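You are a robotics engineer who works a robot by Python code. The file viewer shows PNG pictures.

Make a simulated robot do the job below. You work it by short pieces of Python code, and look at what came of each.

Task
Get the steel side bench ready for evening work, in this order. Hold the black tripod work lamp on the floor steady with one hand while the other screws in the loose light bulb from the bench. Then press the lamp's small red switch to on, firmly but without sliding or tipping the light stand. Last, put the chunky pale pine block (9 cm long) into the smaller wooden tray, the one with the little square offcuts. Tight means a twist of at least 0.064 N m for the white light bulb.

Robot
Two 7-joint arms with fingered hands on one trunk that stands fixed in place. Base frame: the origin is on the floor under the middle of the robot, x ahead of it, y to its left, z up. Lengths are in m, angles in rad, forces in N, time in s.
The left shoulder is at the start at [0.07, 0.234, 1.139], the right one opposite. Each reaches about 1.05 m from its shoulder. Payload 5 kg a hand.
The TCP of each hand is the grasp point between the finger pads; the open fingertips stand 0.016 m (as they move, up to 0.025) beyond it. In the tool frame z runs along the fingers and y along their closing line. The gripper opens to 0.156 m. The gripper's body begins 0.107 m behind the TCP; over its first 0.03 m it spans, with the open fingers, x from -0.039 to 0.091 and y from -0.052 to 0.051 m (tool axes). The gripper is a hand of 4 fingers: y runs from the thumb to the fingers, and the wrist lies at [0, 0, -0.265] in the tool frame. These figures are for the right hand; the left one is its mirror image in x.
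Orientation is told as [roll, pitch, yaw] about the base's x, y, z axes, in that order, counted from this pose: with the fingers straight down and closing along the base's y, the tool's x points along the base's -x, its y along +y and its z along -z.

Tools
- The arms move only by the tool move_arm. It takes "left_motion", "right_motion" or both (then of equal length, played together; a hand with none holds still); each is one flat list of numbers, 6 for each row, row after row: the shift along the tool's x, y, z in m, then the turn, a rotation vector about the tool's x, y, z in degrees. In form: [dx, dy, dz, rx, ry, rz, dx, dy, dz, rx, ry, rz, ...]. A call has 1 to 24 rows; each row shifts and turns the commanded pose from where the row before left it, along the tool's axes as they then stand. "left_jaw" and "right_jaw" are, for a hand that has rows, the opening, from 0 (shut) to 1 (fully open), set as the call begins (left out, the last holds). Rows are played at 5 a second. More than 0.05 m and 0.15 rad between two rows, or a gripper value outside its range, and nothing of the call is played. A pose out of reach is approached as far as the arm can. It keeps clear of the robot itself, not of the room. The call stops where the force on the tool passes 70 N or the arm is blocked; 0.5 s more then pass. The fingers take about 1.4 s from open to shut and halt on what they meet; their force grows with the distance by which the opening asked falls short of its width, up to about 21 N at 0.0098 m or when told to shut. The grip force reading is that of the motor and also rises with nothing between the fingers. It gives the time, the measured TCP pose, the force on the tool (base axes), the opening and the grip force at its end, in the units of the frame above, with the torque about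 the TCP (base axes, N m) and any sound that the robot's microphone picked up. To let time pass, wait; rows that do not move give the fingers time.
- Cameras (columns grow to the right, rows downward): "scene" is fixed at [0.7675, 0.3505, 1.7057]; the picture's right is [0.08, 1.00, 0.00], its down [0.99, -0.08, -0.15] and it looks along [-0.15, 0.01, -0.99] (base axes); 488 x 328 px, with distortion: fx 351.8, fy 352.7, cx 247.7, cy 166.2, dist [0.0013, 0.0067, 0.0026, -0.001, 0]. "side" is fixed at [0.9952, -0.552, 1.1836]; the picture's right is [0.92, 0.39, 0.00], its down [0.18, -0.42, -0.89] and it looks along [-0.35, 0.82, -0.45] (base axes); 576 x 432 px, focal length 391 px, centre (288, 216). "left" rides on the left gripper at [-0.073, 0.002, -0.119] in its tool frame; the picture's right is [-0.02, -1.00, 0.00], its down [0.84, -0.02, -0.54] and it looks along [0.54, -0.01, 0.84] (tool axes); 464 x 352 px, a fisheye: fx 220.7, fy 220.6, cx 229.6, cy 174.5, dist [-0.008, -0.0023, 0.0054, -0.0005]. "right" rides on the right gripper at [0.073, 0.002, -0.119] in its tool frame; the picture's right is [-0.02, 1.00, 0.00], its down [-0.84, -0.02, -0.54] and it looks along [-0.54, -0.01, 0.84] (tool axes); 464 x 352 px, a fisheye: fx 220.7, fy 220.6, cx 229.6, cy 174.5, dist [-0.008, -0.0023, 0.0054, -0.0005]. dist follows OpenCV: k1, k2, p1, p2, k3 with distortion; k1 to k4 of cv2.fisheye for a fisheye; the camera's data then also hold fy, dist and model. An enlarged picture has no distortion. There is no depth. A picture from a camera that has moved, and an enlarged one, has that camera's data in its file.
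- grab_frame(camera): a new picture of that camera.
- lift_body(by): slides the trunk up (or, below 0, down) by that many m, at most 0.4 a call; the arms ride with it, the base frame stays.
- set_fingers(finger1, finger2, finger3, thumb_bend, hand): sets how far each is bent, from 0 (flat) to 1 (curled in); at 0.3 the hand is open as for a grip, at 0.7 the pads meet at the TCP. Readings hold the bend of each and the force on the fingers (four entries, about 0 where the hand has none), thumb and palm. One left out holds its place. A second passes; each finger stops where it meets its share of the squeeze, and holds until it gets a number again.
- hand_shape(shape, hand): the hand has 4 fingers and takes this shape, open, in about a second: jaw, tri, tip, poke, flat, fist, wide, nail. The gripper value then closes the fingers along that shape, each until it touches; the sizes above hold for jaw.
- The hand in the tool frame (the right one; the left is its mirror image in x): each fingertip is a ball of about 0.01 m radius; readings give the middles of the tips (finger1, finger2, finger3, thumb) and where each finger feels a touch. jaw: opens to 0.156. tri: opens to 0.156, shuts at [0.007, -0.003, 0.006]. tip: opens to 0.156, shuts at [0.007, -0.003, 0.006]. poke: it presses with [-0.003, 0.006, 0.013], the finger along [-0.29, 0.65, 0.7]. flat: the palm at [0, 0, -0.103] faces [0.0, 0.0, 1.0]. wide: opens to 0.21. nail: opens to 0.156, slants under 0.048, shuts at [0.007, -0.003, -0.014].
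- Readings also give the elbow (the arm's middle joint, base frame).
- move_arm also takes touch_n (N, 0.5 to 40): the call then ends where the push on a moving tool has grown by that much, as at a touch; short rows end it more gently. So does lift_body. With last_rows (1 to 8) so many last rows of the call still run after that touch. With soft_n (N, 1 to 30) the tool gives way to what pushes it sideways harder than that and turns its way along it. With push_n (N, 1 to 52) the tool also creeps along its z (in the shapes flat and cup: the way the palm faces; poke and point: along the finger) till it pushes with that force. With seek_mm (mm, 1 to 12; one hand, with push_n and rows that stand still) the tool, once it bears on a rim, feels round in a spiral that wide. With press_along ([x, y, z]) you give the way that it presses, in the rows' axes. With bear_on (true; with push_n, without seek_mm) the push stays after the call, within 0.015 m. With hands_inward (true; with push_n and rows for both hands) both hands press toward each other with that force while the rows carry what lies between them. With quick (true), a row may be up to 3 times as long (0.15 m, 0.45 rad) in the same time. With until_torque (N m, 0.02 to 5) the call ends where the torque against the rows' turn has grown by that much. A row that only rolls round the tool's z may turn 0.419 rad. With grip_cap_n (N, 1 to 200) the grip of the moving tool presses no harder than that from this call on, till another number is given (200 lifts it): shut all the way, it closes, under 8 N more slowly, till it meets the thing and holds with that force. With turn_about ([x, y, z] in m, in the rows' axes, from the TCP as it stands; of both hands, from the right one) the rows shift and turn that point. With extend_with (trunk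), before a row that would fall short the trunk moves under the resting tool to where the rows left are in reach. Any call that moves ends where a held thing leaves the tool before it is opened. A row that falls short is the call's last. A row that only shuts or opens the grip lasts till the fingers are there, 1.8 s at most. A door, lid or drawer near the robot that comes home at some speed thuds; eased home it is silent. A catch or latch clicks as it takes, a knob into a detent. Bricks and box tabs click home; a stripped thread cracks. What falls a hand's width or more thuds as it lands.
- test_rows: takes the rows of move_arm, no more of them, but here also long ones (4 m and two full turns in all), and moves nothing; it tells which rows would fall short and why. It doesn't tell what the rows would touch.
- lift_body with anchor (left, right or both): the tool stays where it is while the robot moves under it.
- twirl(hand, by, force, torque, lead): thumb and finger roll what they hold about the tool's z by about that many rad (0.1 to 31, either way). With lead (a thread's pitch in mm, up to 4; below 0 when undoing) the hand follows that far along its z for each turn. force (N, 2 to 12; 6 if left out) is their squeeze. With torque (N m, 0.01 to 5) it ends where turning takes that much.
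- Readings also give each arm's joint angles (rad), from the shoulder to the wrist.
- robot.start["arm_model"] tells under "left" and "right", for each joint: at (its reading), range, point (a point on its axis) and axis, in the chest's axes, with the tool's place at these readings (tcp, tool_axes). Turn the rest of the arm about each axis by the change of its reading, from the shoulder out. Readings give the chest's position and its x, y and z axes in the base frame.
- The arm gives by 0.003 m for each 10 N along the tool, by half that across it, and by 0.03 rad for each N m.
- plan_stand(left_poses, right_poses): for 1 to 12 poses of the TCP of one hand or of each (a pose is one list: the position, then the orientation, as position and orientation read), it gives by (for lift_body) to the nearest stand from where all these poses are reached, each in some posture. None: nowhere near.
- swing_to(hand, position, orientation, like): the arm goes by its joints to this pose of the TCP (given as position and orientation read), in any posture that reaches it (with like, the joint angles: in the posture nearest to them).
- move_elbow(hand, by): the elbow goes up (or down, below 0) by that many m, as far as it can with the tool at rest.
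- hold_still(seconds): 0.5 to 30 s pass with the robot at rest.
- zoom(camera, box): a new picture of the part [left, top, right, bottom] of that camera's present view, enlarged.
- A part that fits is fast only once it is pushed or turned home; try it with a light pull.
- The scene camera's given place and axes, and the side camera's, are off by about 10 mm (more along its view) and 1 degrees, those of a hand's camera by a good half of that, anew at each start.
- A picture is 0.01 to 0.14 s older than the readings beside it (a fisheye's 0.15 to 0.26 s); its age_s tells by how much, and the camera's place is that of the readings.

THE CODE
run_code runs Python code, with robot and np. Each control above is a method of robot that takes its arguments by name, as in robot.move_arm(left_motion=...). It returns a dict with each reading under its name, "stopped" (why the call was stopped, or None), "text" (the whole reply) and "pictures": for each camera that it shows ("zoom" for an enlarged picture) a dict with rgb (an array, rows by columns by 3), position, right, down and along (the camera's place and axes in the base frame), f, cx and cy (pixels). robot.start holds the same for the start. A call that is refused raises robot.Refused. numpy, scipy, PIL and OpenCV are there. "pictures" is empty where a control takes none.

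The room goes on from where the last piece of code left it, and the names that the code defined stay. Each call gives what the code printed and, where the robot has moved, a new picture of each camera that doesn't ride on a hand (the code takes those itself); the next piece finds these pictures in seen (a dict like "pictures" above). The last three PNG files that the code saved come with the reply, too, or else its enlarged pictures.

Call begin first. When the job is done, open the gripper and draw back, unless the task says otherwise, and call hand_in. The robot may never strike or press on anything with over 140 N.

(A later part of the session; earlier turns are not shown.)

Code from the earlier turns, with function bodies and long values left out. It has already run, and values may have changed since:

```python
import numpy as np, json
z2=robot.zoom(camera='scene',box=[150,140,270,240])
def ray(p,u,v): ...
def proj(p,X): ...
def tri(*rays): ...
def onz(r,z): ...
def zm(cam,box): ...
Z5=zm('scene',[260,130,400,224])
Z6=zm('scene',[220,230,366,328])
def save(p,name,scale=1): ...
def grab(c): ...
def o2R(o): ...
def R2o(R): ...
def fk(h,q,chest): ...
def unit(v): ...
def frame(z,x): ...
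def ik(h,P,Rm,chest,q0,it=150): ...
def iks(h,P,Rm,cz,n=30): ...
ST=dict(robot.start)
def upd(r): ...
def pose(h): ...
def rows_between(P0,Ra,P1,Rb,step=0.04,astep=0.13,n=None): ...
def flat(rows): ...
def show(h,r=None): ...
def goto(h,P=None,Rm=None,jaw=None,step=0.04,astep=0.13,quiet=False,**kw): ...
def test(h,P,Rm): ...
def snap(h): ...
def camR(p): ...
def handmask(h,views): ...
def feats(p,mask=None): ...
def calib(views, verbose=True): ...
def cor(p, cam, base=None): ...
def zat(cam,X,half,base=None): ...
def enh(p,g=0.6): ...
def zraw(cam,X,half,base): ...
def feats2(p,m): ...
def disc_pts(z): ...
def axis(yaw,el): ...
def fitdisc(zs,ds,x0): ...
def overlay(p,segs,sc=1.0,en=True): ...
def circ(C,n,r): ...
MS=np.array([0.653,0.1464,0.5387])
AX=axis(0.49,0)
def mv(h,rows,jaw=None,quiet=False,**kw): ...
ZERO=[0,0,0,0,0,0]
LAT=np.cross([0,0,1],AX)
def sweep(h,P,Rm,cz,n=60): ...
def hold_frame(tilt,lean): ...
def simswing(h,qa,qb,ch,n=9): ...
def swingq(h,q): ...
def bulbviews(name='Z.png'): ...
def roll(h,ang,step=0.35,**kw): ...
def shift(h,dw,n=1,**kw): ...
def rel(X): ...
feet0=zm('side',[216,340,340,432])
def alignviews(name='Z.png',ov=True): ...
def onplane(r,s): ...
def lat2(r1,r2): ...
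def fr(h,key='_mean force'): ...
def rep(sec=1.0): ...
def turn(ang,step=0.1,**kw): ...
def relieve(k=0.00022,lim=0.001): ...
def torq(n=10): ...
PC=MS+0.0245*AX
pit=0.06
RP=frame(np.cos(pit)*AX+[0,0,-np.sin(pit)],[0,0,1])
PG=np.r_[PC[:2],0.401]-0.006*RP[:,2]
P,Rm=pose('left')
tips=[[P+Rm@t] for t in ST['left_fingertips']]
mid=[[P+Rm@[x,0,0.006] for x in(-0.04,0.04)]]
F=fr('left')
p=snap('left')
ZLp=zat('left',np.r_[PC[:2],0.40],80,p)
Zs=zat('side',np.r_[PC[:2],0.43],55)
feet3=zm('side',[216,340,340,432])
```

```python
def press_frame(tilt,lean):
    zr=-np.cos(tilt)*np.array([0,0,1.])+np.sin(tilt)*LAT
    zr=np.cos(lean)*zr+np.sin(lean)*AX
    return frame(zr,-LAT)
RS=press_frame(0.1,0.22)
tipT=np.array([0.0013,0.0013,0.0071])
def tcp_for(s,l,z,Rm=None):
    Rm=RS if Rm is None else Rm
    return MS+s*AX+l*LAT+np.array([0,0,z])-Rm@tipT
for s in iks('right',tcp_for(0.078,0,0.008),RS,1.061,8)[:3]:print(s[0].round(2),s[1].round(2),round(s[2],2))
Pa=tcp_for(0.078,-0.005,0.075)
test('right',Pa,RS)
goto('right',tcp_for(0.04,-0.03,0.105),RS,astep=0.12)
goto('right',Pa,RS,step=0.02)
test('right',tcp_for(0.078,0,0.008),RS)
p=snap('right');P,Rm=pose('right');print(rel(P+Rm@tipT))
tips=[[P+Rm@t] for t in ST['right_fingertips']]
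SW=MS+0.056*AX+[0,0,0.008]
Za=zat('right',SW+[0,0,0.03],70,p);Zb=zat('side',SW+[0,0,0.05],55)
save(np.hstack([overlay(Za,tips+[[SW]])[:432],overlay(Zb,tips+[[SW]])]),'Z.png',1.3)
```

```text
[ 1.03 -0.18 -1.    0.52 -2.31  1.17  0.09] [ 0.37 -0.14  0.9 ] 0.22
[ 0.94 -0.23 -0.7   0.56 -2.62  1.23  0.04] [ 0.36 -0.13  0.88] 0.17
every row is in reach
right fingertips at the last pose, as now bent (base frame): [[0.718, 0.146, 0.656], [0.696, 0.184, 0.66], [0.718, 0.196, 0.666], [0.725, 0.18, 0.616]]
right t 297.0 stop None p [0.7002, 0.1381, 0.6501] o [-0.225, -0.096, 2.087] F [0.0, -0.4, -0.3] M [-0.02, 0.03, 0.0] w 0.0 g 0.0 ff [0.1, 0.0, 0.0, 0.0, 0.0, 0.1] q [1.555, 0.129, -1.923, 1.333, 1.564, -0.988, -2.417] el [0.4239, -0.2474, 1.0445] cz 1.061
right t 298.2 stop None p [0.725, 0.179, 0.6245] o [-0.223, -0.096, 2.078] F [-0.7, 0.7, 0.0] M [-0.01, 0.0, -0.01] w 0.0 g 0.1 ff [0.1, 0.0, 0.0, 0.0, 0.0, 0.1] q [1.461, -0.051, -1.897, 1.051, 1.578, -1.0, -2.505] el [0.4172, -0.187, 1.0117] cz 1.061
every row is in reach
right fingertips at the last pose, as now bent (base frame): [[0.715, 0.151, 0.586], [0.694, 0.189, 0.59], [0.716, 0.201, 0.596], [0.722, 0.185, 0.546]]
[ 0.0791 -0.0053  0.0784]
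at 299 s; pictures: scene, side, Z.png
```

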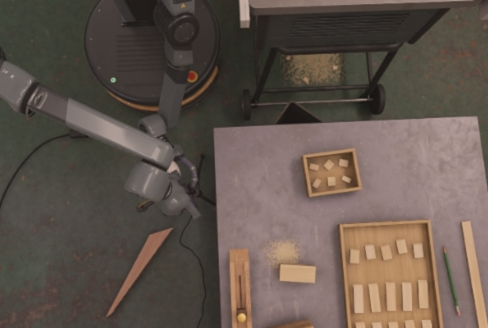

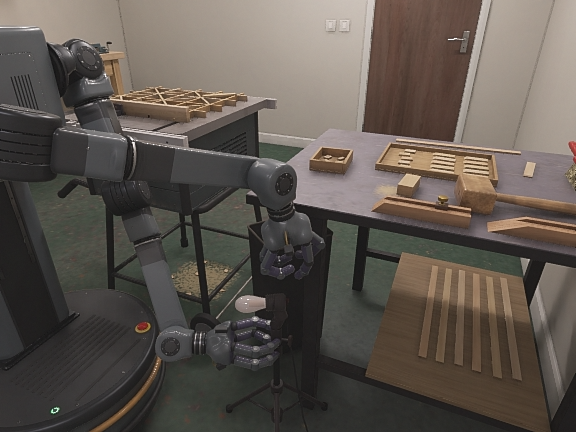

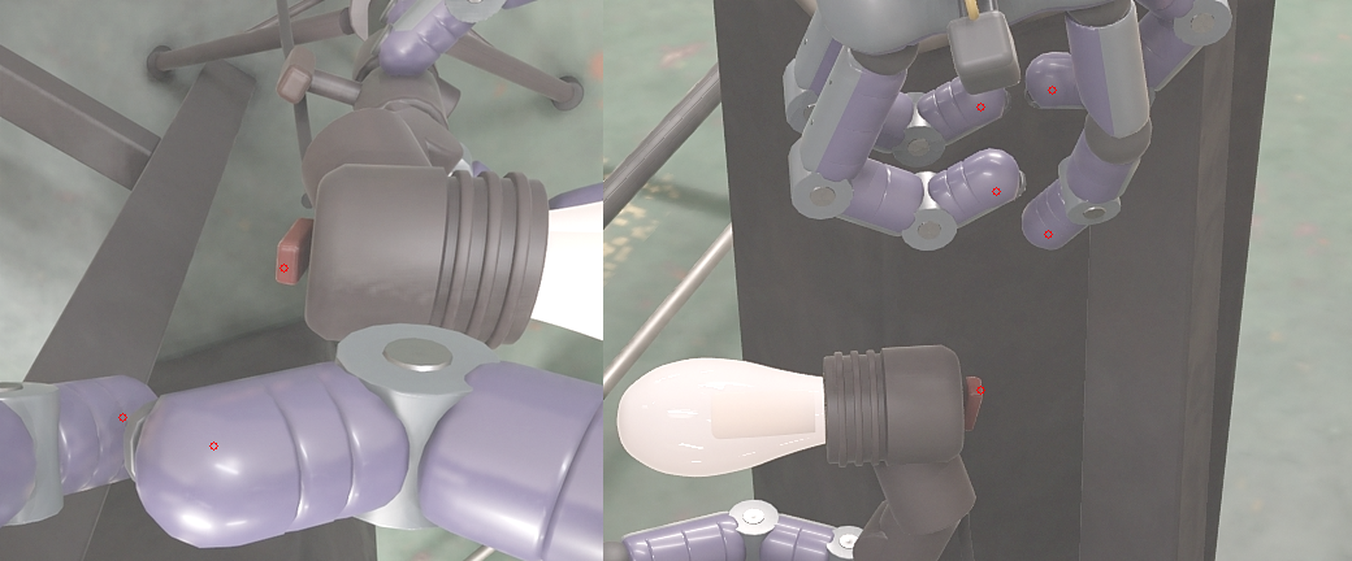

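```python
r=upd(robot.set_fingers(hand='right',finger1=0.95,finger2=0.95));print(ST['right_fingertips'],ST['right_bend'],ST['right_finger forces'],ST['right_shape'])
tipT=np.array(ST['right_fingertips'][3])
def swviews(name='Z.png'):
    p=snap('right');P,Rm=pose('right');print('tip rel',rel(P+Rm@np.array(ST['right_fingertips'][3])),'Fr',fr('right'),'Fl',fr('left'))
    tips=[[P+Rm@t] for t in ST['right_fingertips']]
    Za=zat('right',SW,50,p);Zb=zat('side',SW+[0,0,0.01],36)
    save(np.hstack([overlay(Za,tips+[[SW]])[:432],overlay(Zb,tips+[[SW]])]),name,1.3);return Za,Zb
goto('right',tcp_for(0.078,0,0.03),RS,step=0.015,touch_n=3)
SV=swviews()
```

```text
[[0.022, 0.0011, -0.0352], [-0.0218, 0.0033, -0.0341], [-0.0217, -0.0146, -0.0381], [-0.0005, 0.0004, 0.0062]] [0.84, 0.83, 0.79, 0.31] [0.1, 0.1, 0.0, 0.0, 0.1, 0.0] fingers
right t 302.3 stop None p [0.7212, 0.1823, 0.5732] o [-0.217, -0.09, 2.085] F [1.0, 0.6, 0.4] M [0.01, 0.02, 0.05] w 0.0296 g 0.0 ff [0.1, 0.0, 0.0, 0.0, 0.1, 0.0] q [1.377, -0.106, -1.927, 0.942, 1.557, -0.956, -2.546] el [0.4076, -0.166, 0.9832] cz 1.061
tip rel [ 0.0842 -0.0004  0.0278] Fr [-0.02  0.13 -0.2 ] Fl [0.65 0.67 1.65]
at 303 s; pictures: scene, side, Z.png
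```

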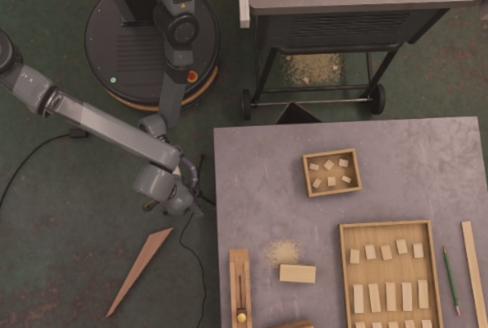

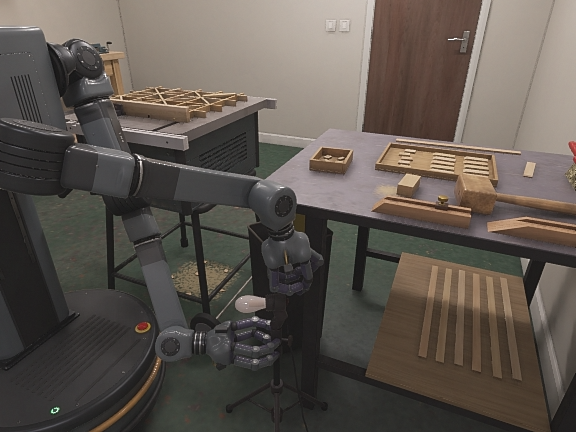

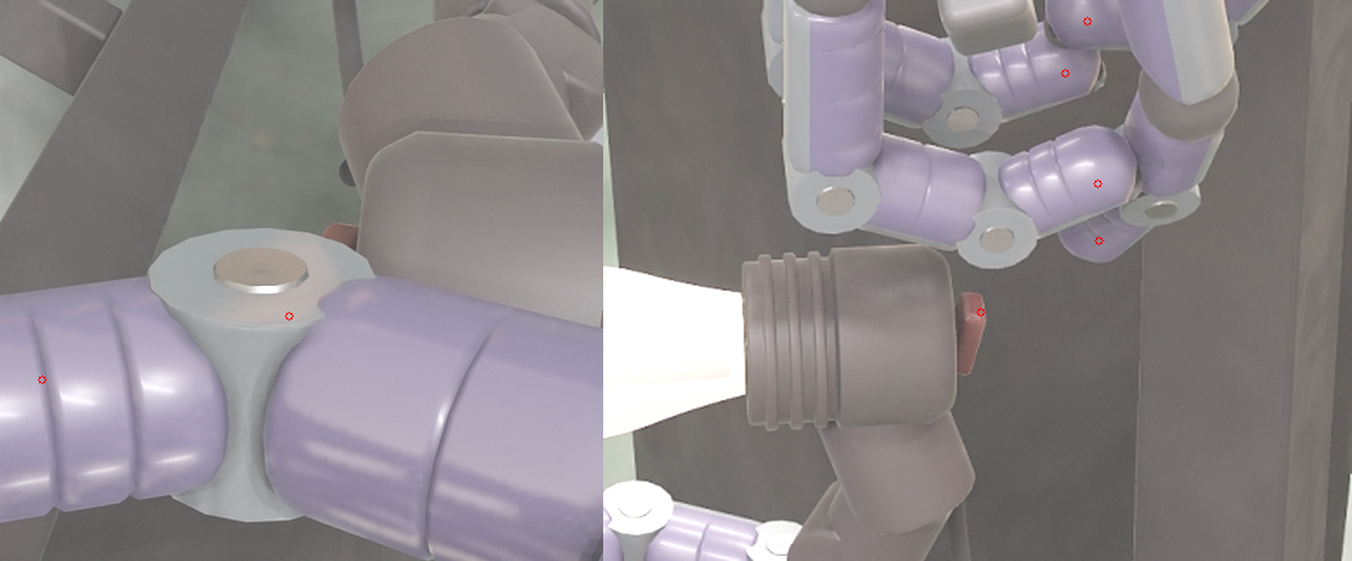

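```python
shift('right',[0,0,-0.0222],3,touch_n=3)
shift('right',-0.011*AX,3,touch_n=2)
SV=swviews()
```

```text
right t 304.2 stop None p [0.7215, 0.1828, 0.5509] o [-0.217, -0.09, 2.085] F [-0.2, 0.5, 0.3] M [0.01, 0.01, 0.01] w 0.0295 g 0.1 ff [0.1, 0.1, 0.1, 0.1, 0.1, 0.0] q [1.332, -0.138, -1.927, 0.874, 1.545, -0.939, -2.574] el [0.4013, -0.1544, 0.9682] cz 1.061
right t 305.2 stop None p [0.7116, 0.1762, 0.5505] o [-0.219, -0.088, 2.085] F [-0.3, 1.0, -0.8] M [0.01, -0.02, -0.01] w 0.0295 g 0.0 ff [0.1, 0.0, 0.0, 0.1, 0.1, 0.0] q [1.363, -0.098, -1.965, 0.965, 1.55, -0.916, -2.522] el [0.4041, -0.17, 0.9758] cz 1.0602
tip rel [ 0.0728 -0.0007  0.005 ] Fr [-0.14  0.03  0.28] Fl [0.5  0.6  1.74]
at 306 s; pictures: scene, side, Z.png
```

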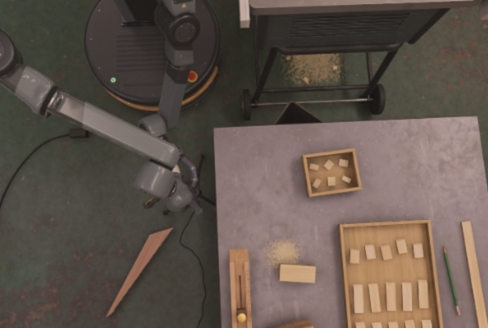

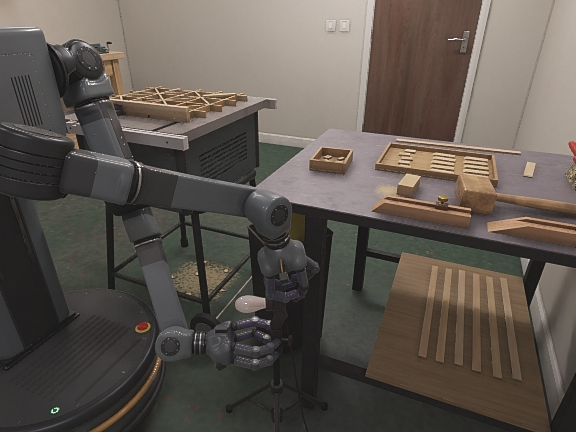

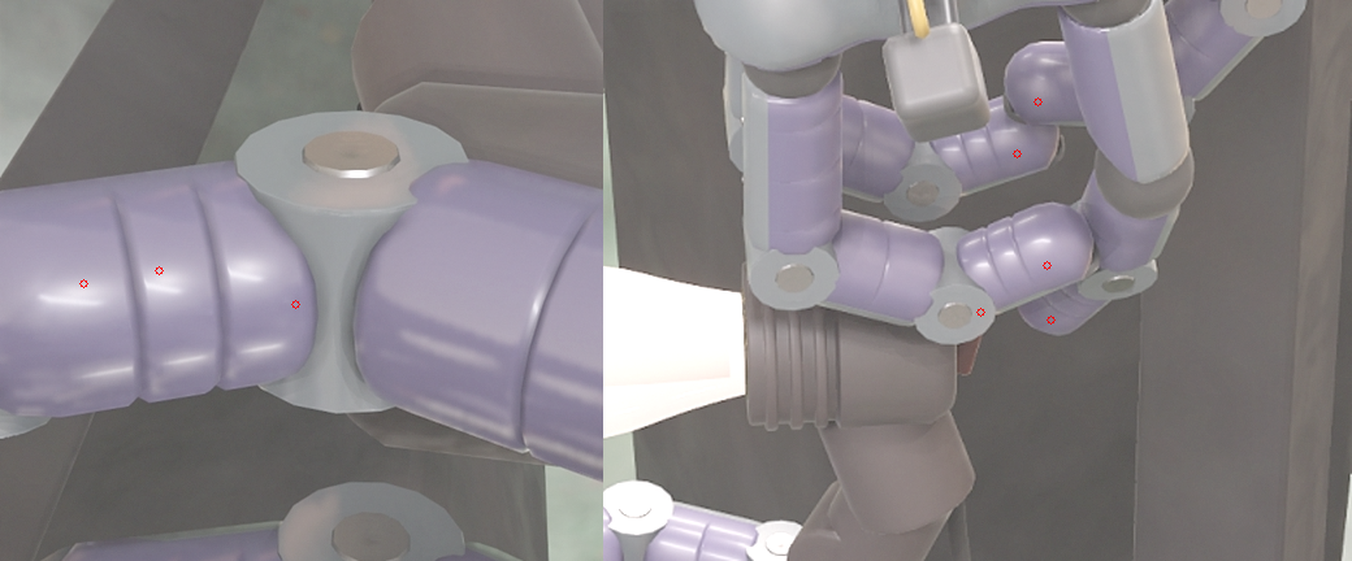

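```python
shift('right',-0.0013*LAT+[0,0,-0.0025],1,quiet=True)
P,Rm=pose('right');d=Rm.T@(-AX)*0.0008
r=mv('right',[list(d)+[0,0,0]]*18,touch_n=4)
print({k:v for k,v in r.items() if not k.startswith(('left','right','chest','trunk','time','text','pictures'))},ST.get('right_touch'))
SV=swviews()
```

```text
right t 310.2 stop None p [0.6997, 0.1681, 0.5485] o [-0.219, -0.09, 2.085] F [2.4, 1.8, 0.5] M [0.02, -0.05, 0.01] w 0.0304 g 1.3 ff [0.0, 0.1, 0.0, 0.1, 2.7, 0.1] q [1.379, -0.042, -1.977, 1.068, 1.513, -0.902, -2.461] el [0.4136, -0.1879, 0.9828] cz 1.0602
{'stopped': None, 'heard': 'click'} [None, None, None, [-0.0001, 0.001, 0.0093]]
tip rel [ 0.0607 -0.0021  0.0028] Fr [2.58 0.87 0.21] Fl [-0.16 -0.09  1.79]
at 311 s; pictures: scene, side, Z.png
```

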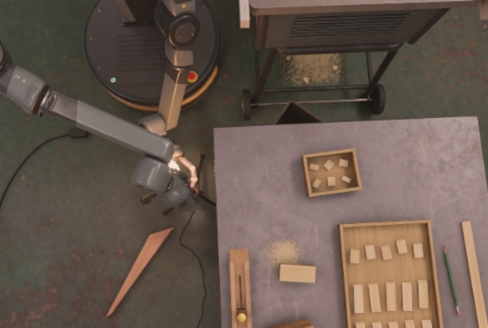

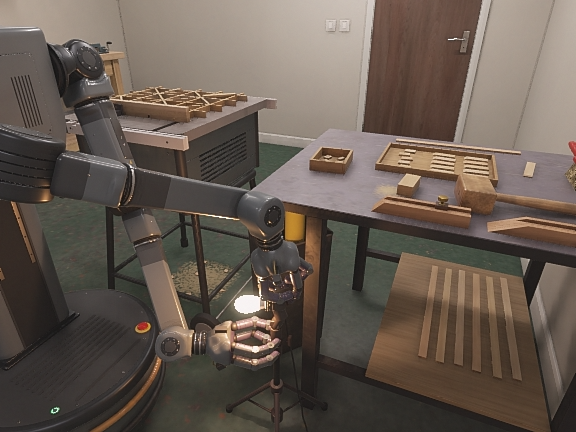

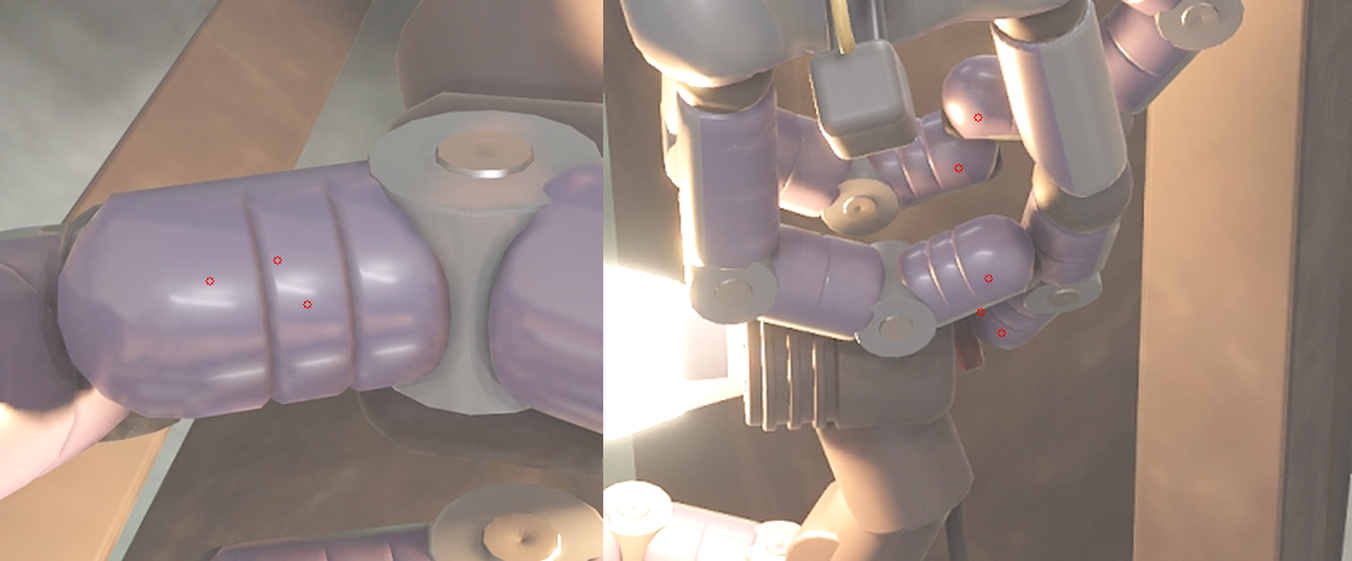

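```python
shift('right',0.02*AX,4)
shift('right',[0,0,0.09]-0.01*LAT,5,touch_n=4)
goto('right',[0.62,-0.10,0.74],o2R([0,-0.1,1.2]))
goto('right',[0.55,-0.30,0.82],o2R([0,0,0.49]))
mv('left',[ZERO]*5,jaw=0.45);upd(robot.hold_still(seconds=0.5));show('left')
mv('left',[[0,0,-0.018,0,0,0]]*8,touch_n=4)
upd(robot.hold_still(seconds=1))
feet4=zm('side',[216,340,340,432]);Z1b=zm('side',[232,276,312,336]);Z2b=zm('scene',[150,140,270,240])
save(np.hstack([enh(feet0)[:427],enh(feet4)[:427]]),'Z.png');save(Z1b,'Z1.png');save(np.hstack([z2['pictures']['zoom']['rgb'],Z2b['rgb']]),'Z2.png',1.3)
```

```text
right t 312.0 stop None p [0.7168, 0.1771, 0.5492] o [-0.217, -0.09, 2.085] F [0.4, 0.0, -0.8] M [-0.04, -0.01, 0.02] w 0.0305 g 0.0 ff [0.0, 0.0, 0.0, 0.1, 0.0, 0.0] q [1.344, -0.112, -1.946, 0.923, 1.546, -0.927, -2.55] el [0.4068, -0.1636, 0.9722] cz 1.0602
right t 316.0 stop None p [0.7225, 0.1699, 0.6391] o [-0.219, -0.088, 2.085] F [-0.7, 0.8, 0.3] M [-0.01, -0.05, 0.02] w 0.0305 g 0.1 ff [0.1, 0.0, 0.1, 0.0, 0.2, 0.0] q [1.506, -0.012, -1.909, 1.117, 1.599, -1.011, -2.496] el [0.4188, -0.1977, 1.0259] cz 1.0608
right t 318.1 stop None p [0.6202, -0.1031, 0.7403] o [0.003, -0.106, 1.2] F [0.5, 0.6, -0.5] M [-0.03, 0.03, -0.01] w 0.0305 g 0.1 ff [0.0, 0.0, 0.0, 0.0, 0.1, 0.0] q [1.805, 0.756, -1.957, 1.92, 1.669, -1.197, -1.655] el [0.342, -0.4524, 1.1103] cz 1.0607
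right t 319.8 stop None p [0.5502, -0.2985, 0.8181] o [0.001, 0.001, 0.485] F [0.2, -1.3, 0.0] M [-0.01, 0.02, 0.0] w 0.0305 g 0.1 ff [0.1, 0.1, 0.0, 0.0, 0.0, 0.1] q [2.058, 1.239, -2.033, 2.15, 1.702, -1.489, -1.185] el [0.2009, -0.5548, 1.1138] cz 1.0604
left t 321.9 stop None p [0.6697, 0.1533, 0.3997] o [-0.001, 1.506, -2.651] F [-1.1, -0.4, 1.1] M [0.01, 0.01, -0.06] w 0.0696 g 0.1 ff [0.0, 0.1, 0.0, 0.0, 0.1, 0.0] q [0.375, -0.049, -1.073, 0.319, -1.401, -1.239, 1.0] el [0.2114, 0.186, 0.7427] cz 1.0604
left t 322.4 stop None p [0.6697, 0.1533, 0.3997] o [-0.001, 1.506, -2.651] F [0.8, -0.4, -0.3] M [0.02, -0.02, 0.02] w 0.0696 g 0.1 ff [0.0, 0.1, 0.0, 0.1, 0.0, 0.0] q [0.375, -0.049, -1.073, 0.319, -1.401, -1.239, 1.0] el [0.2114, 0.186, 0.7427] cz 1.0604
left t 328.6 stop None p [0.5416, 0.0855, 0.4095] o [0.001, 1.506, -2.651] F [0.2, -0.8, 0.5] M [-0.04, -0.02, -0.01] w 0.0696 g 0.1 ff [0.0, 0.1, 0.1, 0.0, 0.0, 0.1] q [0.12, 0.035, -1.101, 0.712, -1.433, -1.443, 0.826] el [0.1272, 0.2185, 0.714] cz 1.0604
at 330 s; pictures: scene, side, Z.png, Z1.png, Z2.png
```

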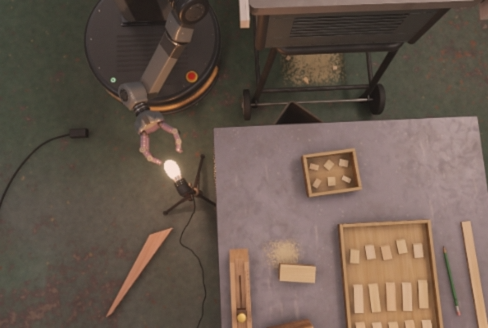

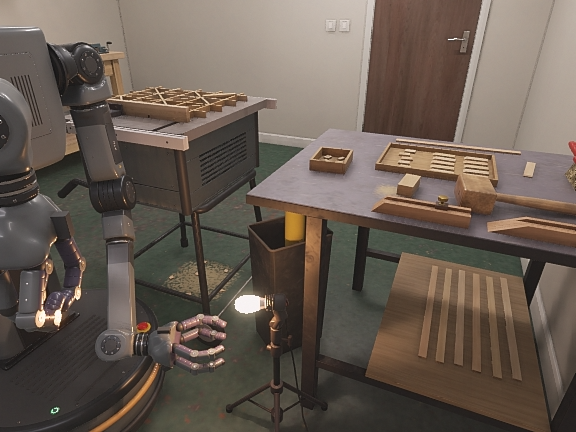

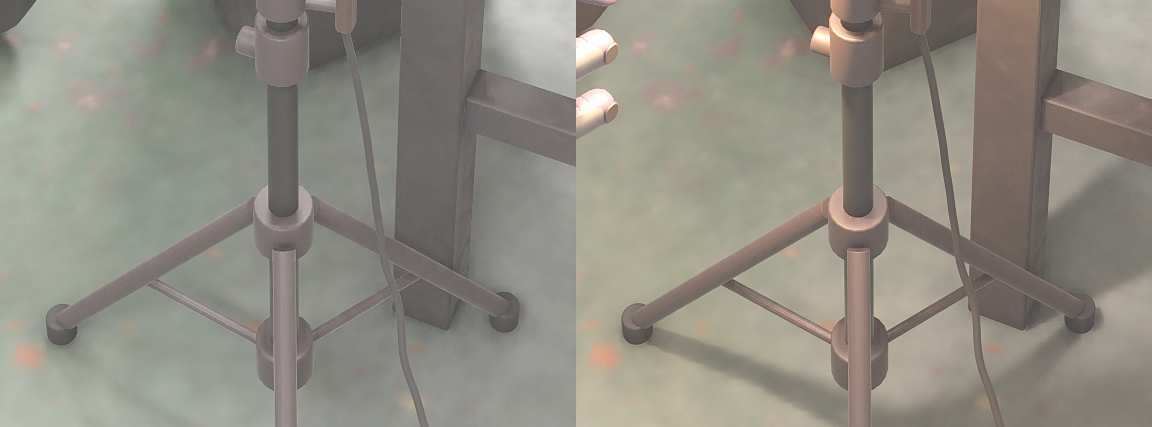

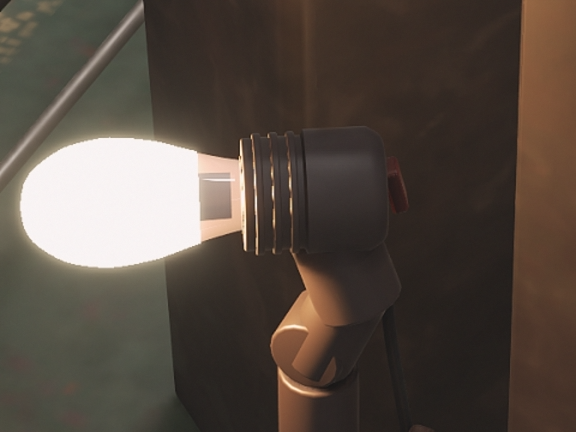

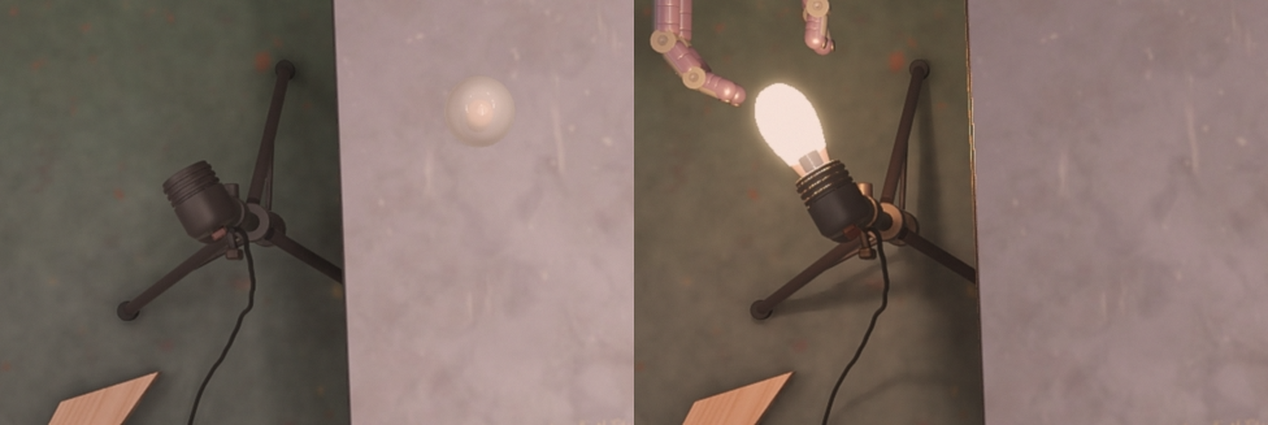

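```python
mv('left',[[0,0,-0.02,0,0,0]]*2,touch_n=5)
r=upd(robot.lift_body(by=0.38));show('left');show('right')
Zb=cor(zm('side',[380,160,440,205]),'side');Zt=cor(zm('side',[300,135,364,183]),'side')
Z6c=cor(Z6,'scene');Z5c=cor(Z5,'scene')
save(np.hstack([Zb['rgb'],Zt['rgb']]),'Z.png',1.2)
```

```text
left t 331.6 stop None p [0.5061, 0.0673, 0.4112] o [0.002, 1.506, -2.649] F [0.6, -0.3, -0.7] M [0.01, 0.01, -0.03] w 0.0696 g 0.0 ff [0.0, 0.0, 0.0, 0.1, 0.0, 0.0] q [0.068, 0.026, -1.119, 0.752, -1.449, -1.496, 0.81] el [0.1091, 0.2161, 0.7092] cz 1.0604
left t 336.9 stop None p [0.5061, 0.0685, 0.7913] o [-0.003, 1.506, -2.655] F [-0.2, -0.3, -0.1] M [-0.01, 0.01, 0.0] w 0.0696 g 0.0 ff [0.1, 0.1, 0.1, 0.0, 0.1, 0.1] q [0.068, 0.031, -1.119, 0.759, -1.449, -1.496, 0.805] el [0.1067, 0.2139, 1.0894] cz 1.4389
right t 336.9 stop None p [0.551, -0.2985, 1.1986] o [-0.001, 0.004, 0.489] F [-0.3, -0.6, -0.5] M [-0.04, 0.01, 0.01] w 0.0305 g 0.0 ff [0.0, 0.1, 0.0, 0.0, 0.1, 0.0] q [2.053, 1.236, -2.025, 2.149, 1.702, -1.496, -1.185] el [0.2026, -0.5564, 1.4938] cz 1.4389
at 337 s; pictures: scene, side, Z.png
```

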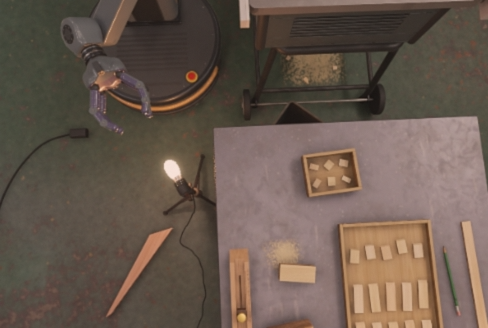

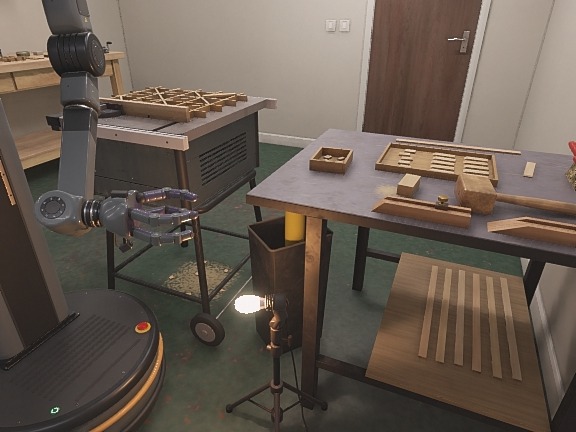

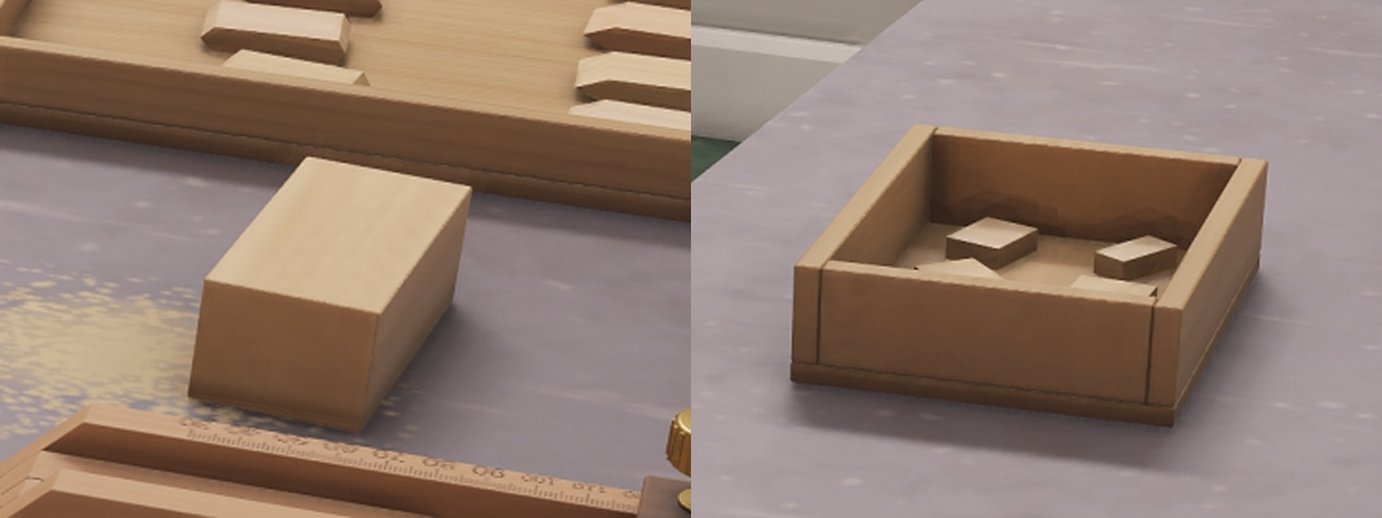

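```python
def T2(a,pa,b,pb):
    X,e=tri(ray(a,*pa),ray(b,*pb));print(X,e);return X
k=1/1.2
BC=[T2(Z6c,s,Zb,(d[0]*k,d[1]*k)) for s,d in[((199,115),(206,280)),((319,122),(308,157)),((317,176),(471,187)),((198,169),(379,314))]]
TC=[T2(Z5c,s,Zt,(d[0]*k-576,d[1]*k)) for s,d in[((149,88),(795,266)),((330,65),(915,125)),((354,198),(1268,160)),((171,222),(1180,310))]]
BC=np.array(BC);TC=np.array(TC)
for C in(BC,TC):
    print('centre',C.mean(0),'sides',[np.linalg.norm(C[i]-C[(i+1)%4]).round(4) for i in range(4)],'long dir',np.degrees(np.arctan2(*(C[1]-C[0]+C[2]-C[3])[[1,0]])))
o,dd=ray(Zb,362*k,432*k);X=BC[3];t=((X-o)[:2]@dd[:2])/(dd[:2]@dd[:2]);print('block bottom',o+t*dd)
print('mallet near',[onz(ray(Z6c,*p),0.82) for p in[(155,322),(295,297),(312,325)]])
print('jig',[onz(ray(Z6c,*p),0.79) for p in[(92,64),(108,325)]],'big tray',[onz(ray(Z6c,*p),0.79) for p in[(396,2),(425,325)]])
OFF=[onz(ray(Z5c,*p),0.778) for p in[(189,129),(239,121),(290,115),(197,185),(248,178),(300,172)]];print(np.array(OFF))
```

```text
[0.9012 0.4371 0.7913] [0.001 0.001]
[0.9117 0.5283 0.7896] [0.0011 0.0011]
[0.9506 0.5236 0.7898] [0.0017 0.0017]
[0.9401 0.4337 0.791 ] [0.0016 0.0016]
[0.6273 0.5162 0.795 ] [0. 0.]
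[0.616  0.6558 0.7933] [0.0004 0.0004]
[0.7208 0.6656 0.7927] [0.0026 0.0026]
[0.7317 0.5262 0.7937] [0.0029 0.0029]
centre [0.9259 0.4807 0.7904] sides [np.float64(0.0918), np.float64(0.0393), np.float64(0.0904), np.float64(0.0391)] long dir 83.38995789901848
centre [0.674  0.591  0.7937] sides [np.float64(0.1401), np.float64(0.1052), np.float64(0.1398), np.float64(0.1049)] long dir 94.55703824858227
block bottom [0.9391 0.4337 0.7618]
mallet near [array([1.0405, 0.3933, 0.82  ]), array([1.0295, 0.4954, 0.82  ]), array([1.0494, 0.5062, 0.82  ])]
jig [array([0.8599, 0.3583, 0.79  ]), array([1.05, 0.36, 0.79])] big tray [array([0.8263, 0.5949, 0.79  ]), array([1.0643, 0.5963, 0.79  ])]
[[0.6581 0.5478 0.778 ]
 [0.6539 0.5868 0.778 ]
 [0.6513 0.6266 0.778 ]
 [0.7013 0.5506 0.778 ]
 [0.698  0.5901 0.778 ]
 [0.6955 0.6305 0.778 ]]
at 337 s; pictures: none, as the robot has not moved
```

```python
BKC=np.array([0.926,0.481,0.793]);byaw=np.radians(83.4-90)
def lean_frame(yaw,lean):
    f=np.array([np.cos(yaw),np.sin(yaw),0]);return frame(np.sin(lean)*f+[0,0,-np.cos(lean)],-f)
for cz_,lean in((1.12,0.55),(1.12,0.65)):
    print(cz_,lean)
    for s in iks('left',BKC+[0,0,-0.008],lean_frame(byaw,lean),cz_,14)[:4]:print('  ',s[0].round(2),s[1].round(2),round(s[2],2))
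for yaw in(np.radians(4.5+90),np.radians(4.5-90)):
    print('tray',yaw)
    for s in iks('left',[0.674,0.591,0.80],o2R([0,0,yaw]),1.12,14)[:4]:print('  ',s[0].round(2),s[1].round(2),round(s[2],2))
```

```text
1.12 0.55
   [ 1.12  0.36 -0.28  0.57  0.57 -1.15  1.27] [0.38 0.35 1.01] 0.54
   [ 1.18  0.23  0.16  0.47  0.16 -1.15  1.14] [0.4  0.32 1.02] 0.43
   [ 1.27  0.16  0.57  0.37 -0.23 -1.11  1.05] [0.41 0.31 1.05] 0.33
   [ 1.21  0.45 -0.1   0.3  -2.59  1.06 -2.17] [0.38 0.38 1.04] 0.27
1.12 0.65
   [ 1.14  0.7  -1.01  0.87  1.17 -0.91  1.53] [0.34 0.44 1.02] 0.84
   [ 1.22  0.67 -1.03  0.47 -1.69  0.87 -2.05] [0.35 0.43 1.03] 0.44
   [ 1.26  0.69 -1.22  0.47 -1.53  0.83 -2.05] [0.35 0.43 1.04] 0.44
   [ 1.26  0.69 -1.21  0.47 -1.53  0.83 -2.05] [0.35 0.43 1.04] 0.44
tray 1.6493361431346414
   [ 1.22  1.08 -1.12  0.89 -1.78  1.58 -0.15] [0.25 0.53 1.07] 0.43
   [ 1.82  0.02  2.03  1.24  1.16  1.23 -1.05] [0.41 0.27 1.19] 0.42
   [ 1.11  1.05 -0.91  0.9  -1.9   1.63 -0.16] [0.25 0.53 1.05] 0.38
   [ 1.56 -0.04  1.71  0.89 -1.65 -1.45  2.37] [0.42 0.25 1.11] 0.37
tray -1.4922565104551517
   [ 1.53  1.14 -1.65  1.26  1.59 -1.46  0.19] [0.25 0.54 1.11] 0.55
   [ 1.1   1.09 -1.02  1.25  1.33 -1.62  0.18] [0.24 0.53 1.05] 0.38
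   [ 1.59 -0.03  1.78  0.89 -1.72 -1.43 -0.77] [0.42 0.25 1.12] 0.37
   [ 1.02  1.06 -0.89  1.25  1.26 -1.66  0.16] [0.25 0.53 1.04] 0.34
at 337 s; pictures: none, as the robot has not moved
```

```python
ch=np.array(ST['chest position']);qc=np.array(ST['left_joint angles'])
RB=lean_frame(byaw,0.6)
qT,ok=ik('left',np.array([0.78,0.42,1.15]),RB,ch,[1.3,0.8,-1.3,1.3,1.3,-1.0,1.5]);print(ok,qT)
simswing('left',qc,qT,ch)
```

```text
True [ 1.1683  1.2154 -1.2905  1.7254  1.1584 -0.9453  2.0459]
   [0.51 0.07 0.79] tip [0.58 0.11 0.79] wr [ 0.27 -0.06  0.81] el [0.11 0.22 1.09]
   [0.59 0.17 0.8 ] tip [0.66 0.22 0.79] wr [0.38 0.02 0.84] el [0.16 0.27 1.1 ]
   [0.66 0.26 0.82] tip [0.72 0.31 0.8 ] wr [0.48 0.09 0.9 ] el [0.2  0.32 1.12]
   [0.72 0.33 0.86] tip [0.77 0.39 0.82] wr [0.55 0.16 0.97] el [0.23 0.37 1.16]
   [0.76 0.39 0.9 ] tip [0.81 0.43 0.85] wr [0.61 0.23 1.05] el [0.26 0.41 1.2 ]
   [0.79 0.42 0.95] tip [0.83 0.46 0.9 ] wr [0.65 0.29 1.13] el [0.27 0.46 1.25]
   [0.8  0.44 1.01] tip [0.84 0.46 0.95] wr [0.66 0.35 1.22] el [0.26 0.49 1.3 ]
   [0.8  0.43 1.08] tip [0.84 0.45 1.01] wr [0.65 0.4  1.3 ] el [0.24 0.53 1.35]
   [0.78 0.42 1.15] tip [0.82 0.41 1.08] wr [0.63 0.44 1.37] el [0.21 0.55 1.39]
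at 337 s; pictures: none, as the robot has not moved
```

```python
Ph=np.array([0.66,0.08,1.02]);test('left',Ph,pose('left')[1])
goto('left',Ph,None)
ch=np.array(ST['chest position']);qc=np.array(ST['left_joint angles'])
simswing('left',qc,qT,ch)
```

```text
every row is in reach
left fingertips at the last pose, as now bent (base frame): [[0.684, 0.042, 0.999], [0.686, 0.043, 1.042], [0.645, 0.121, 1.042], [0.642, 0.12, 0.998]]
left t 338.8 stop None p [0.661, 0.079, 1.0211] o [-0.015, 1.503, -2.663] F [0.1, 0.8, 0.0] M [-0.03, 0.0, -0.01] w 0.0697 g 0.0 ff [0.0, 0.1, 0.0, 0.1, 0.0, 0.0] q [0.178, 0.182, -0.944, 1.381, -1.293, -1.358, 0.215] el [0.1528, 0.2724, 1.0992] cz 1.439
   [0.66 0.08 1.02] tip [0.73 0.12 1.02] wr [ 0.43 -0.05  1.04] el [0.15 0.27 1.1 ]
   [0.71 0.13 1.01] tip [0.78 0.17 1.  ] wr [0.48 0.01 1.06] el [0.19 0.31 1.12]
   [0.76 0.18 1.01] tip [0.82 0.22 0.98] wr [0.53 0.07 1.1 ] el [0.22 0.36 1.15]
   [0.79 0.23 1.01] tip [0.85 0.26 0.98] wr [0.58 0.13 1.13] el [0.25 0.4  1.18]
   [0.81 0.28 1.03] tip [0.87 0.31 0.98] wr [0.61 0.19 1.18] el [0.26 0.44 1.22]
   [0.82 0.33 1.05] tip [0.87 0.35 0.99] wr [0.64 0.25 1.23] el [0.27 0.47 1.27]
   [0.81 0.37 1.08] tip [0.86 0.38 1.02] wr [0.65 0.32 1.28] el [0.26 0.5  1.31]
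   [0.8  0.4  1.11] tip [0.85 0.4  1.04] wr [0.65 0.38 1.32] el [0.24 0.53 1.35]
   [0.78 0.42 1.15] tip [0.82 0.41 1.08] wr [0.63 0.44 1.37] el [0.21 0.55 1.39]
at 339 s; pictures: scene, side
```

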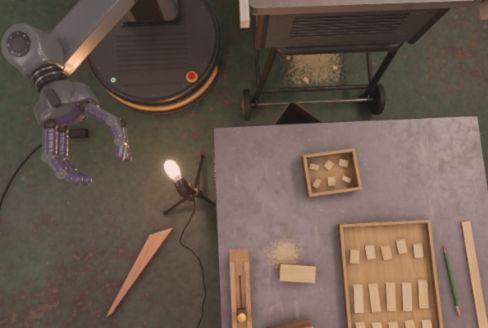

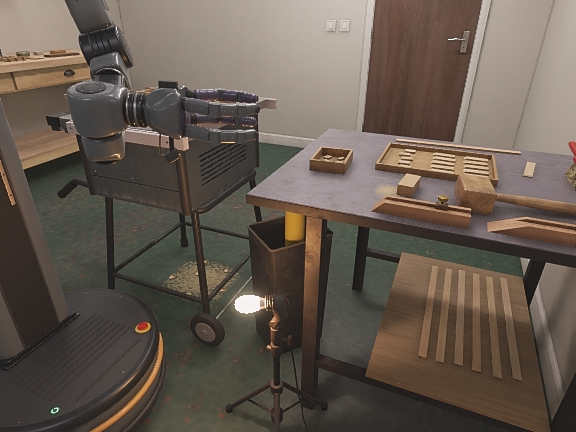

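```python
swingq('left',(qc+qT)/2);swingq('left',qT)
upd(robot.lift_body(by=-0.15));show('left')
for shp in('tri','tip'):
    upd(robot.hand_shape(shape=shp,hand='left'));print(shp,'open',ST['left_fingertips'],ST['left_grip_width'])
    mv('left',[ZERO]*4,jaw=0.58,quiet=True);print(shp,'.58',ST['left_fingertips'],ST['left_grip_width'])
    P,Rm=pose('left');save(zat('side',P+[0,0,0.03],70),shp+'.png')
```

```text
left t 341.3 stop None p [0.8097, 0.2838, 1.0282] o [0.926, 0.307, -1.365] F [0.0, 1.2, 0.0] M [0.0, -0.02, -0.03] w 0.0697 g 0.1 ff [0.0, 0.0, 0.0, 0.1, 0.0, 0.1] q [0.644, 0.675, -1.073, 1.539, -0.086, -1.148, 1.105] el [0.2597, 0.4285, 1.2166] cz 1.442
left t 344.1 stop None p [0.7804, 0.42, 1.1533] o [0.004, -0.599, -0.116] F [0.3, -0.4, -0.7] M [0.06, -0.06, 0.02] w 0.0698 g 0.0 ff [0.0, 0.1, 0.1, 0.0, 0.1, 0.0] q [1.119, 1.206, -1.227, 1.724, 1.143, -0.967, 2.039] el [0.2148, 0.5503, 1.3847] cz 1.4398
left t 346.3 stop None p [0.7797, 0.4197, 1.0044] o [0.007, -0.601, -0.117] F [-1.1, -0.6, 0.8] M [0.02, 0.0, 0.0] w 0.0698 g 0.1 ff [0.0, 0.0, 0.0, 0.1, 0.0, 0.1] q [1.115, 1.208, -1.227, 1.726, 1.14, -0.965, 2.04] el [0.2129, 0.5524, 1.2385] cz 1.2927
tri open [[-0.0213, 0.0875, 0.0064], [0.0209, 0.087, 0.0072], [0.0221, -0.0862, 0.007], [-0.0221, -0.0858, 0.0071]] 0.1465
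tri .58 [[-0.0215, 0.0553, 0.0067], [0.0222, 0.055, 0.0065], [0.0217, -0.0554, 0.006], [-0.022, -0.0551, 0.0065]] 0.0907
tip open [[-0.022, 0.0859, 0.0081], [0.0219, 0.0862, 0.0072], [0.0214, -0.0858, 0.0067], [-0.0224, -0.087, 0.007]] 0.1488
tip .58 [[-0.0225, 0.0548, 0.0064], [0.0224, 0.0546, 0.0058], [0.0222, -0.055, 0.0063], [-0.0214, -0.0536, 0.0059]] 0.0903
at 353 s; pictures: scene, side, tri.png, tip.png
```

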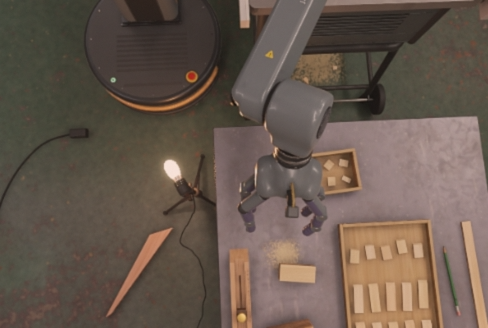

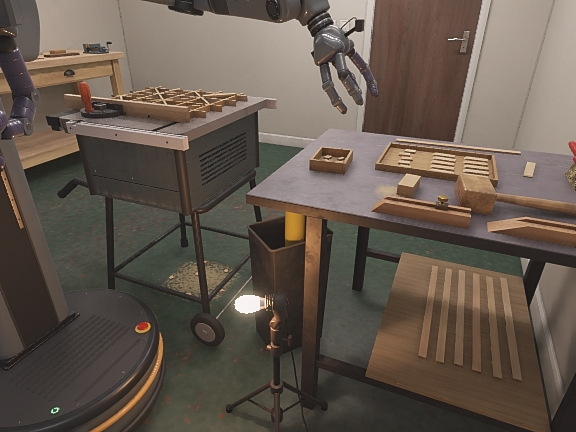

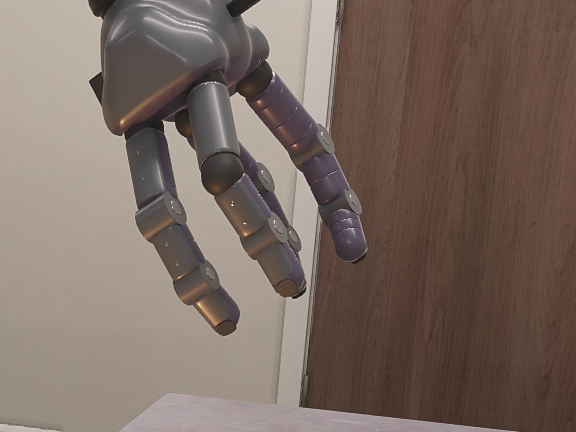

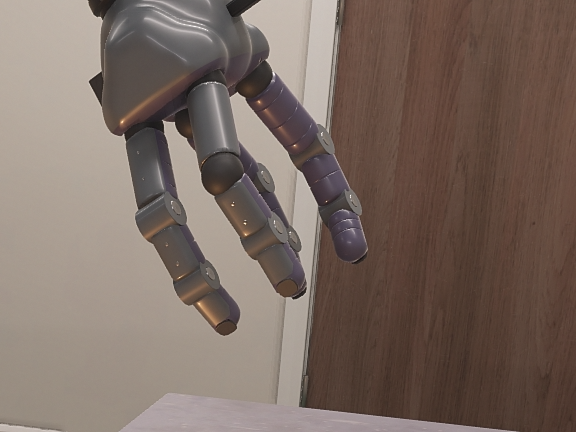

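```python
upd(robot.hand_shape(shape='jaw',hand='left'))
r=upd(robot.lift_body(by=1.13-ST['chest position'][2],anchor='left'));show('left');show('right')
RB=lean_frame(byaw,0.66);pinT=np.array([0.022,0,0.006])
PIN=np.array([0.926,0.481,0.785])
Pb=PIN-RB@pinT
test('left',Pb+[0,0,0.07],RB)
goto('left',Pb+[0,0,0.07],RB,jaw=0.76)
test('left',Pb,RB)
p=snap('left');P,Rm=pose('left')
tips=[[P+Rm@t] for t in ST['left_fingertips']]
BCz=BC.copy();BCz[:,2]=0.793
Za=zat('left',BKC,100,p);save(overlay(Za,tips+[list(BC)+[BC[0]]],en=False),'Z.png',1.5)
```

```text
left t 357.2 stop None p [0.7804, 0.4193, 1.0041] o [0.006, -0.598, -0.118] F [-0.4, -0.4, 0.4] M [-0.04, 0.0, 0.03] w 0.1557 g 0.1 ff [0.0, 0.0, 0.0, 0.0, 0.1, 0.0] q [1.351, 1.185, -1.131, 1.719, 1.29, -1.264, 1.972] el [0.2305, 0.5498, 1.1078] cz 1.1261
right t 357.2 stop None p [0.5507, -0.2985, 0.8867] o [-0.001, 0.004, 0.489] F [0.8, -0.5, 0.3] M [-0.02, 0.01, -0.01] w 0.0305 g 0.1 ff [0.1, 0.0, 0.0, 0.0, 0.1, 0.1] q [2.058, 1.236, -2.03, 2.149, 1.705, -1.496, -1.185] el [0.2019, -0.5569, 1.1795] cz 1.1261
every row is in reach
left fingertips at the last pose, as now bent (base frame): [[0.971, 0.563, 0.88], [0.936, 0.568, 0.853], [0.916, 0.394, 0.853], [0.95, 0.39, 0.881]]
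left t 359.5 stop None p [0.9409, 0.4762, 0.8722] o [-0.006, -0.664, -0.114] F [0.8, -0.4, 1.0] M [0.0, -0.01, 0.01] w 0.1172 g 0.0 ff [0.1, 0.0, 0.0, 0.0, 0.0, 0.0] q [1.307, 0.712, -1.154, 0.86, 1.281, -0.958, 1.548] el [0.3491, 0.4405, 1.0706] cz 1.1329
every row is in reach
left fingertips at the last pose, as now bent (base frame): [[0.967, 0.548, 0.812], [0.932, 0.552, 0.785], [0.917, 0.416, 0.785], [0.951, 0.411, 0.812]]
at 360 s; pictures: scene, side, Z.png
```

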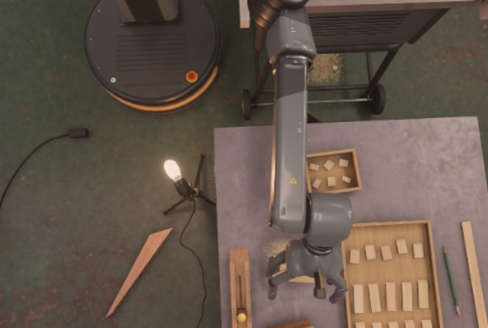

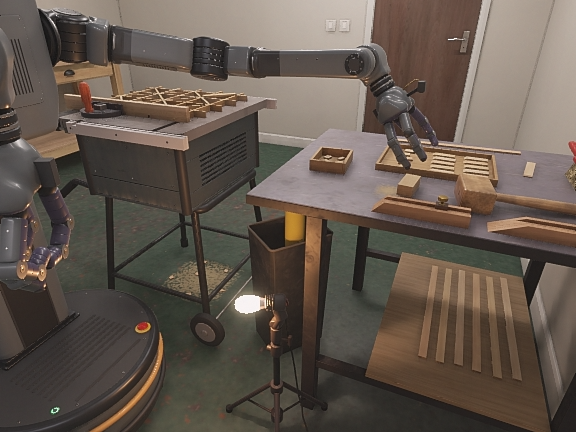

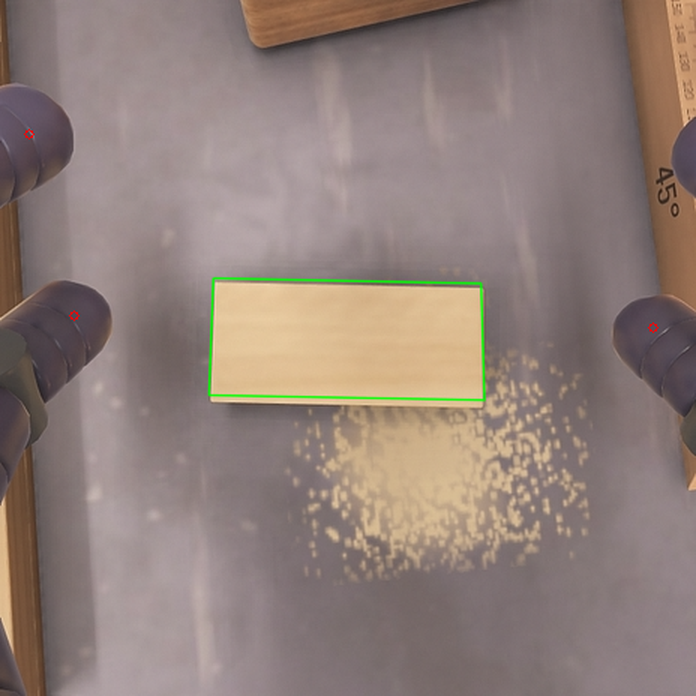

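```python
PIN=np.array([0.9248,0.481,0.7835]);Pb=PIN-RB@pinT
goto('left',Pb+[0,0,0.015],RB,step=0.02,touch_n=4)
goto('left',Pb,RB,step=0.008,touch_n=3)
p=snap('left');P,Rm=pose('left');print('pinch',P+Rm@pinT)
tips=[[P+Rm@t] for t in ST['left_fingertips']]
Za=zat('left',BKC,125,p);Zs=zat('side',BKC,40)
save(np.hstack([overlay(Za,tips+[list(BC)+[BC[0]]],en=False)[:432],overlay(Zs,tips+[list(BC)+[BC[0]]],en=False)]),'Z.png',1.3)
```

```text
left t 363.4 stop None p [0.9363, 0.4823, 0.8178] o [-0.001, -0.656, -0.117] F [-0.1, -0.7, -0.6] M [-0.04, 0.0, -0.05] w 0.1172 g 0.0 ff [0.0, 0.0, 0.0, 0.0, 0.1, 0.1] q [1.236, 0.695, -1.143, 0.827, 1.271, -0.89, 1.524] el [0.3498, 0.4366, 1.0497] cz 1.1329
left t 364.6 stop None p [0.94, 0.4779, 0.8016] o [0.001, -0.663, -0.108] F [-0.6, 0.3, 0.2] M [-0.01, -0.01, -0.03] w 0.1172 g 0.1 ff [0.0, 0.0, 0.0, 0.1, 0.0, 0.0] q [1.216, 0.675, -1.141, 0.801, 1.262, -0.859, 1.527] el [0.3505, 0.4295, 1.0429] cz 1.1329
pinch [0.9254 0.479  0.7833]
at 365 s; pictures: scene, side, Z.png
```

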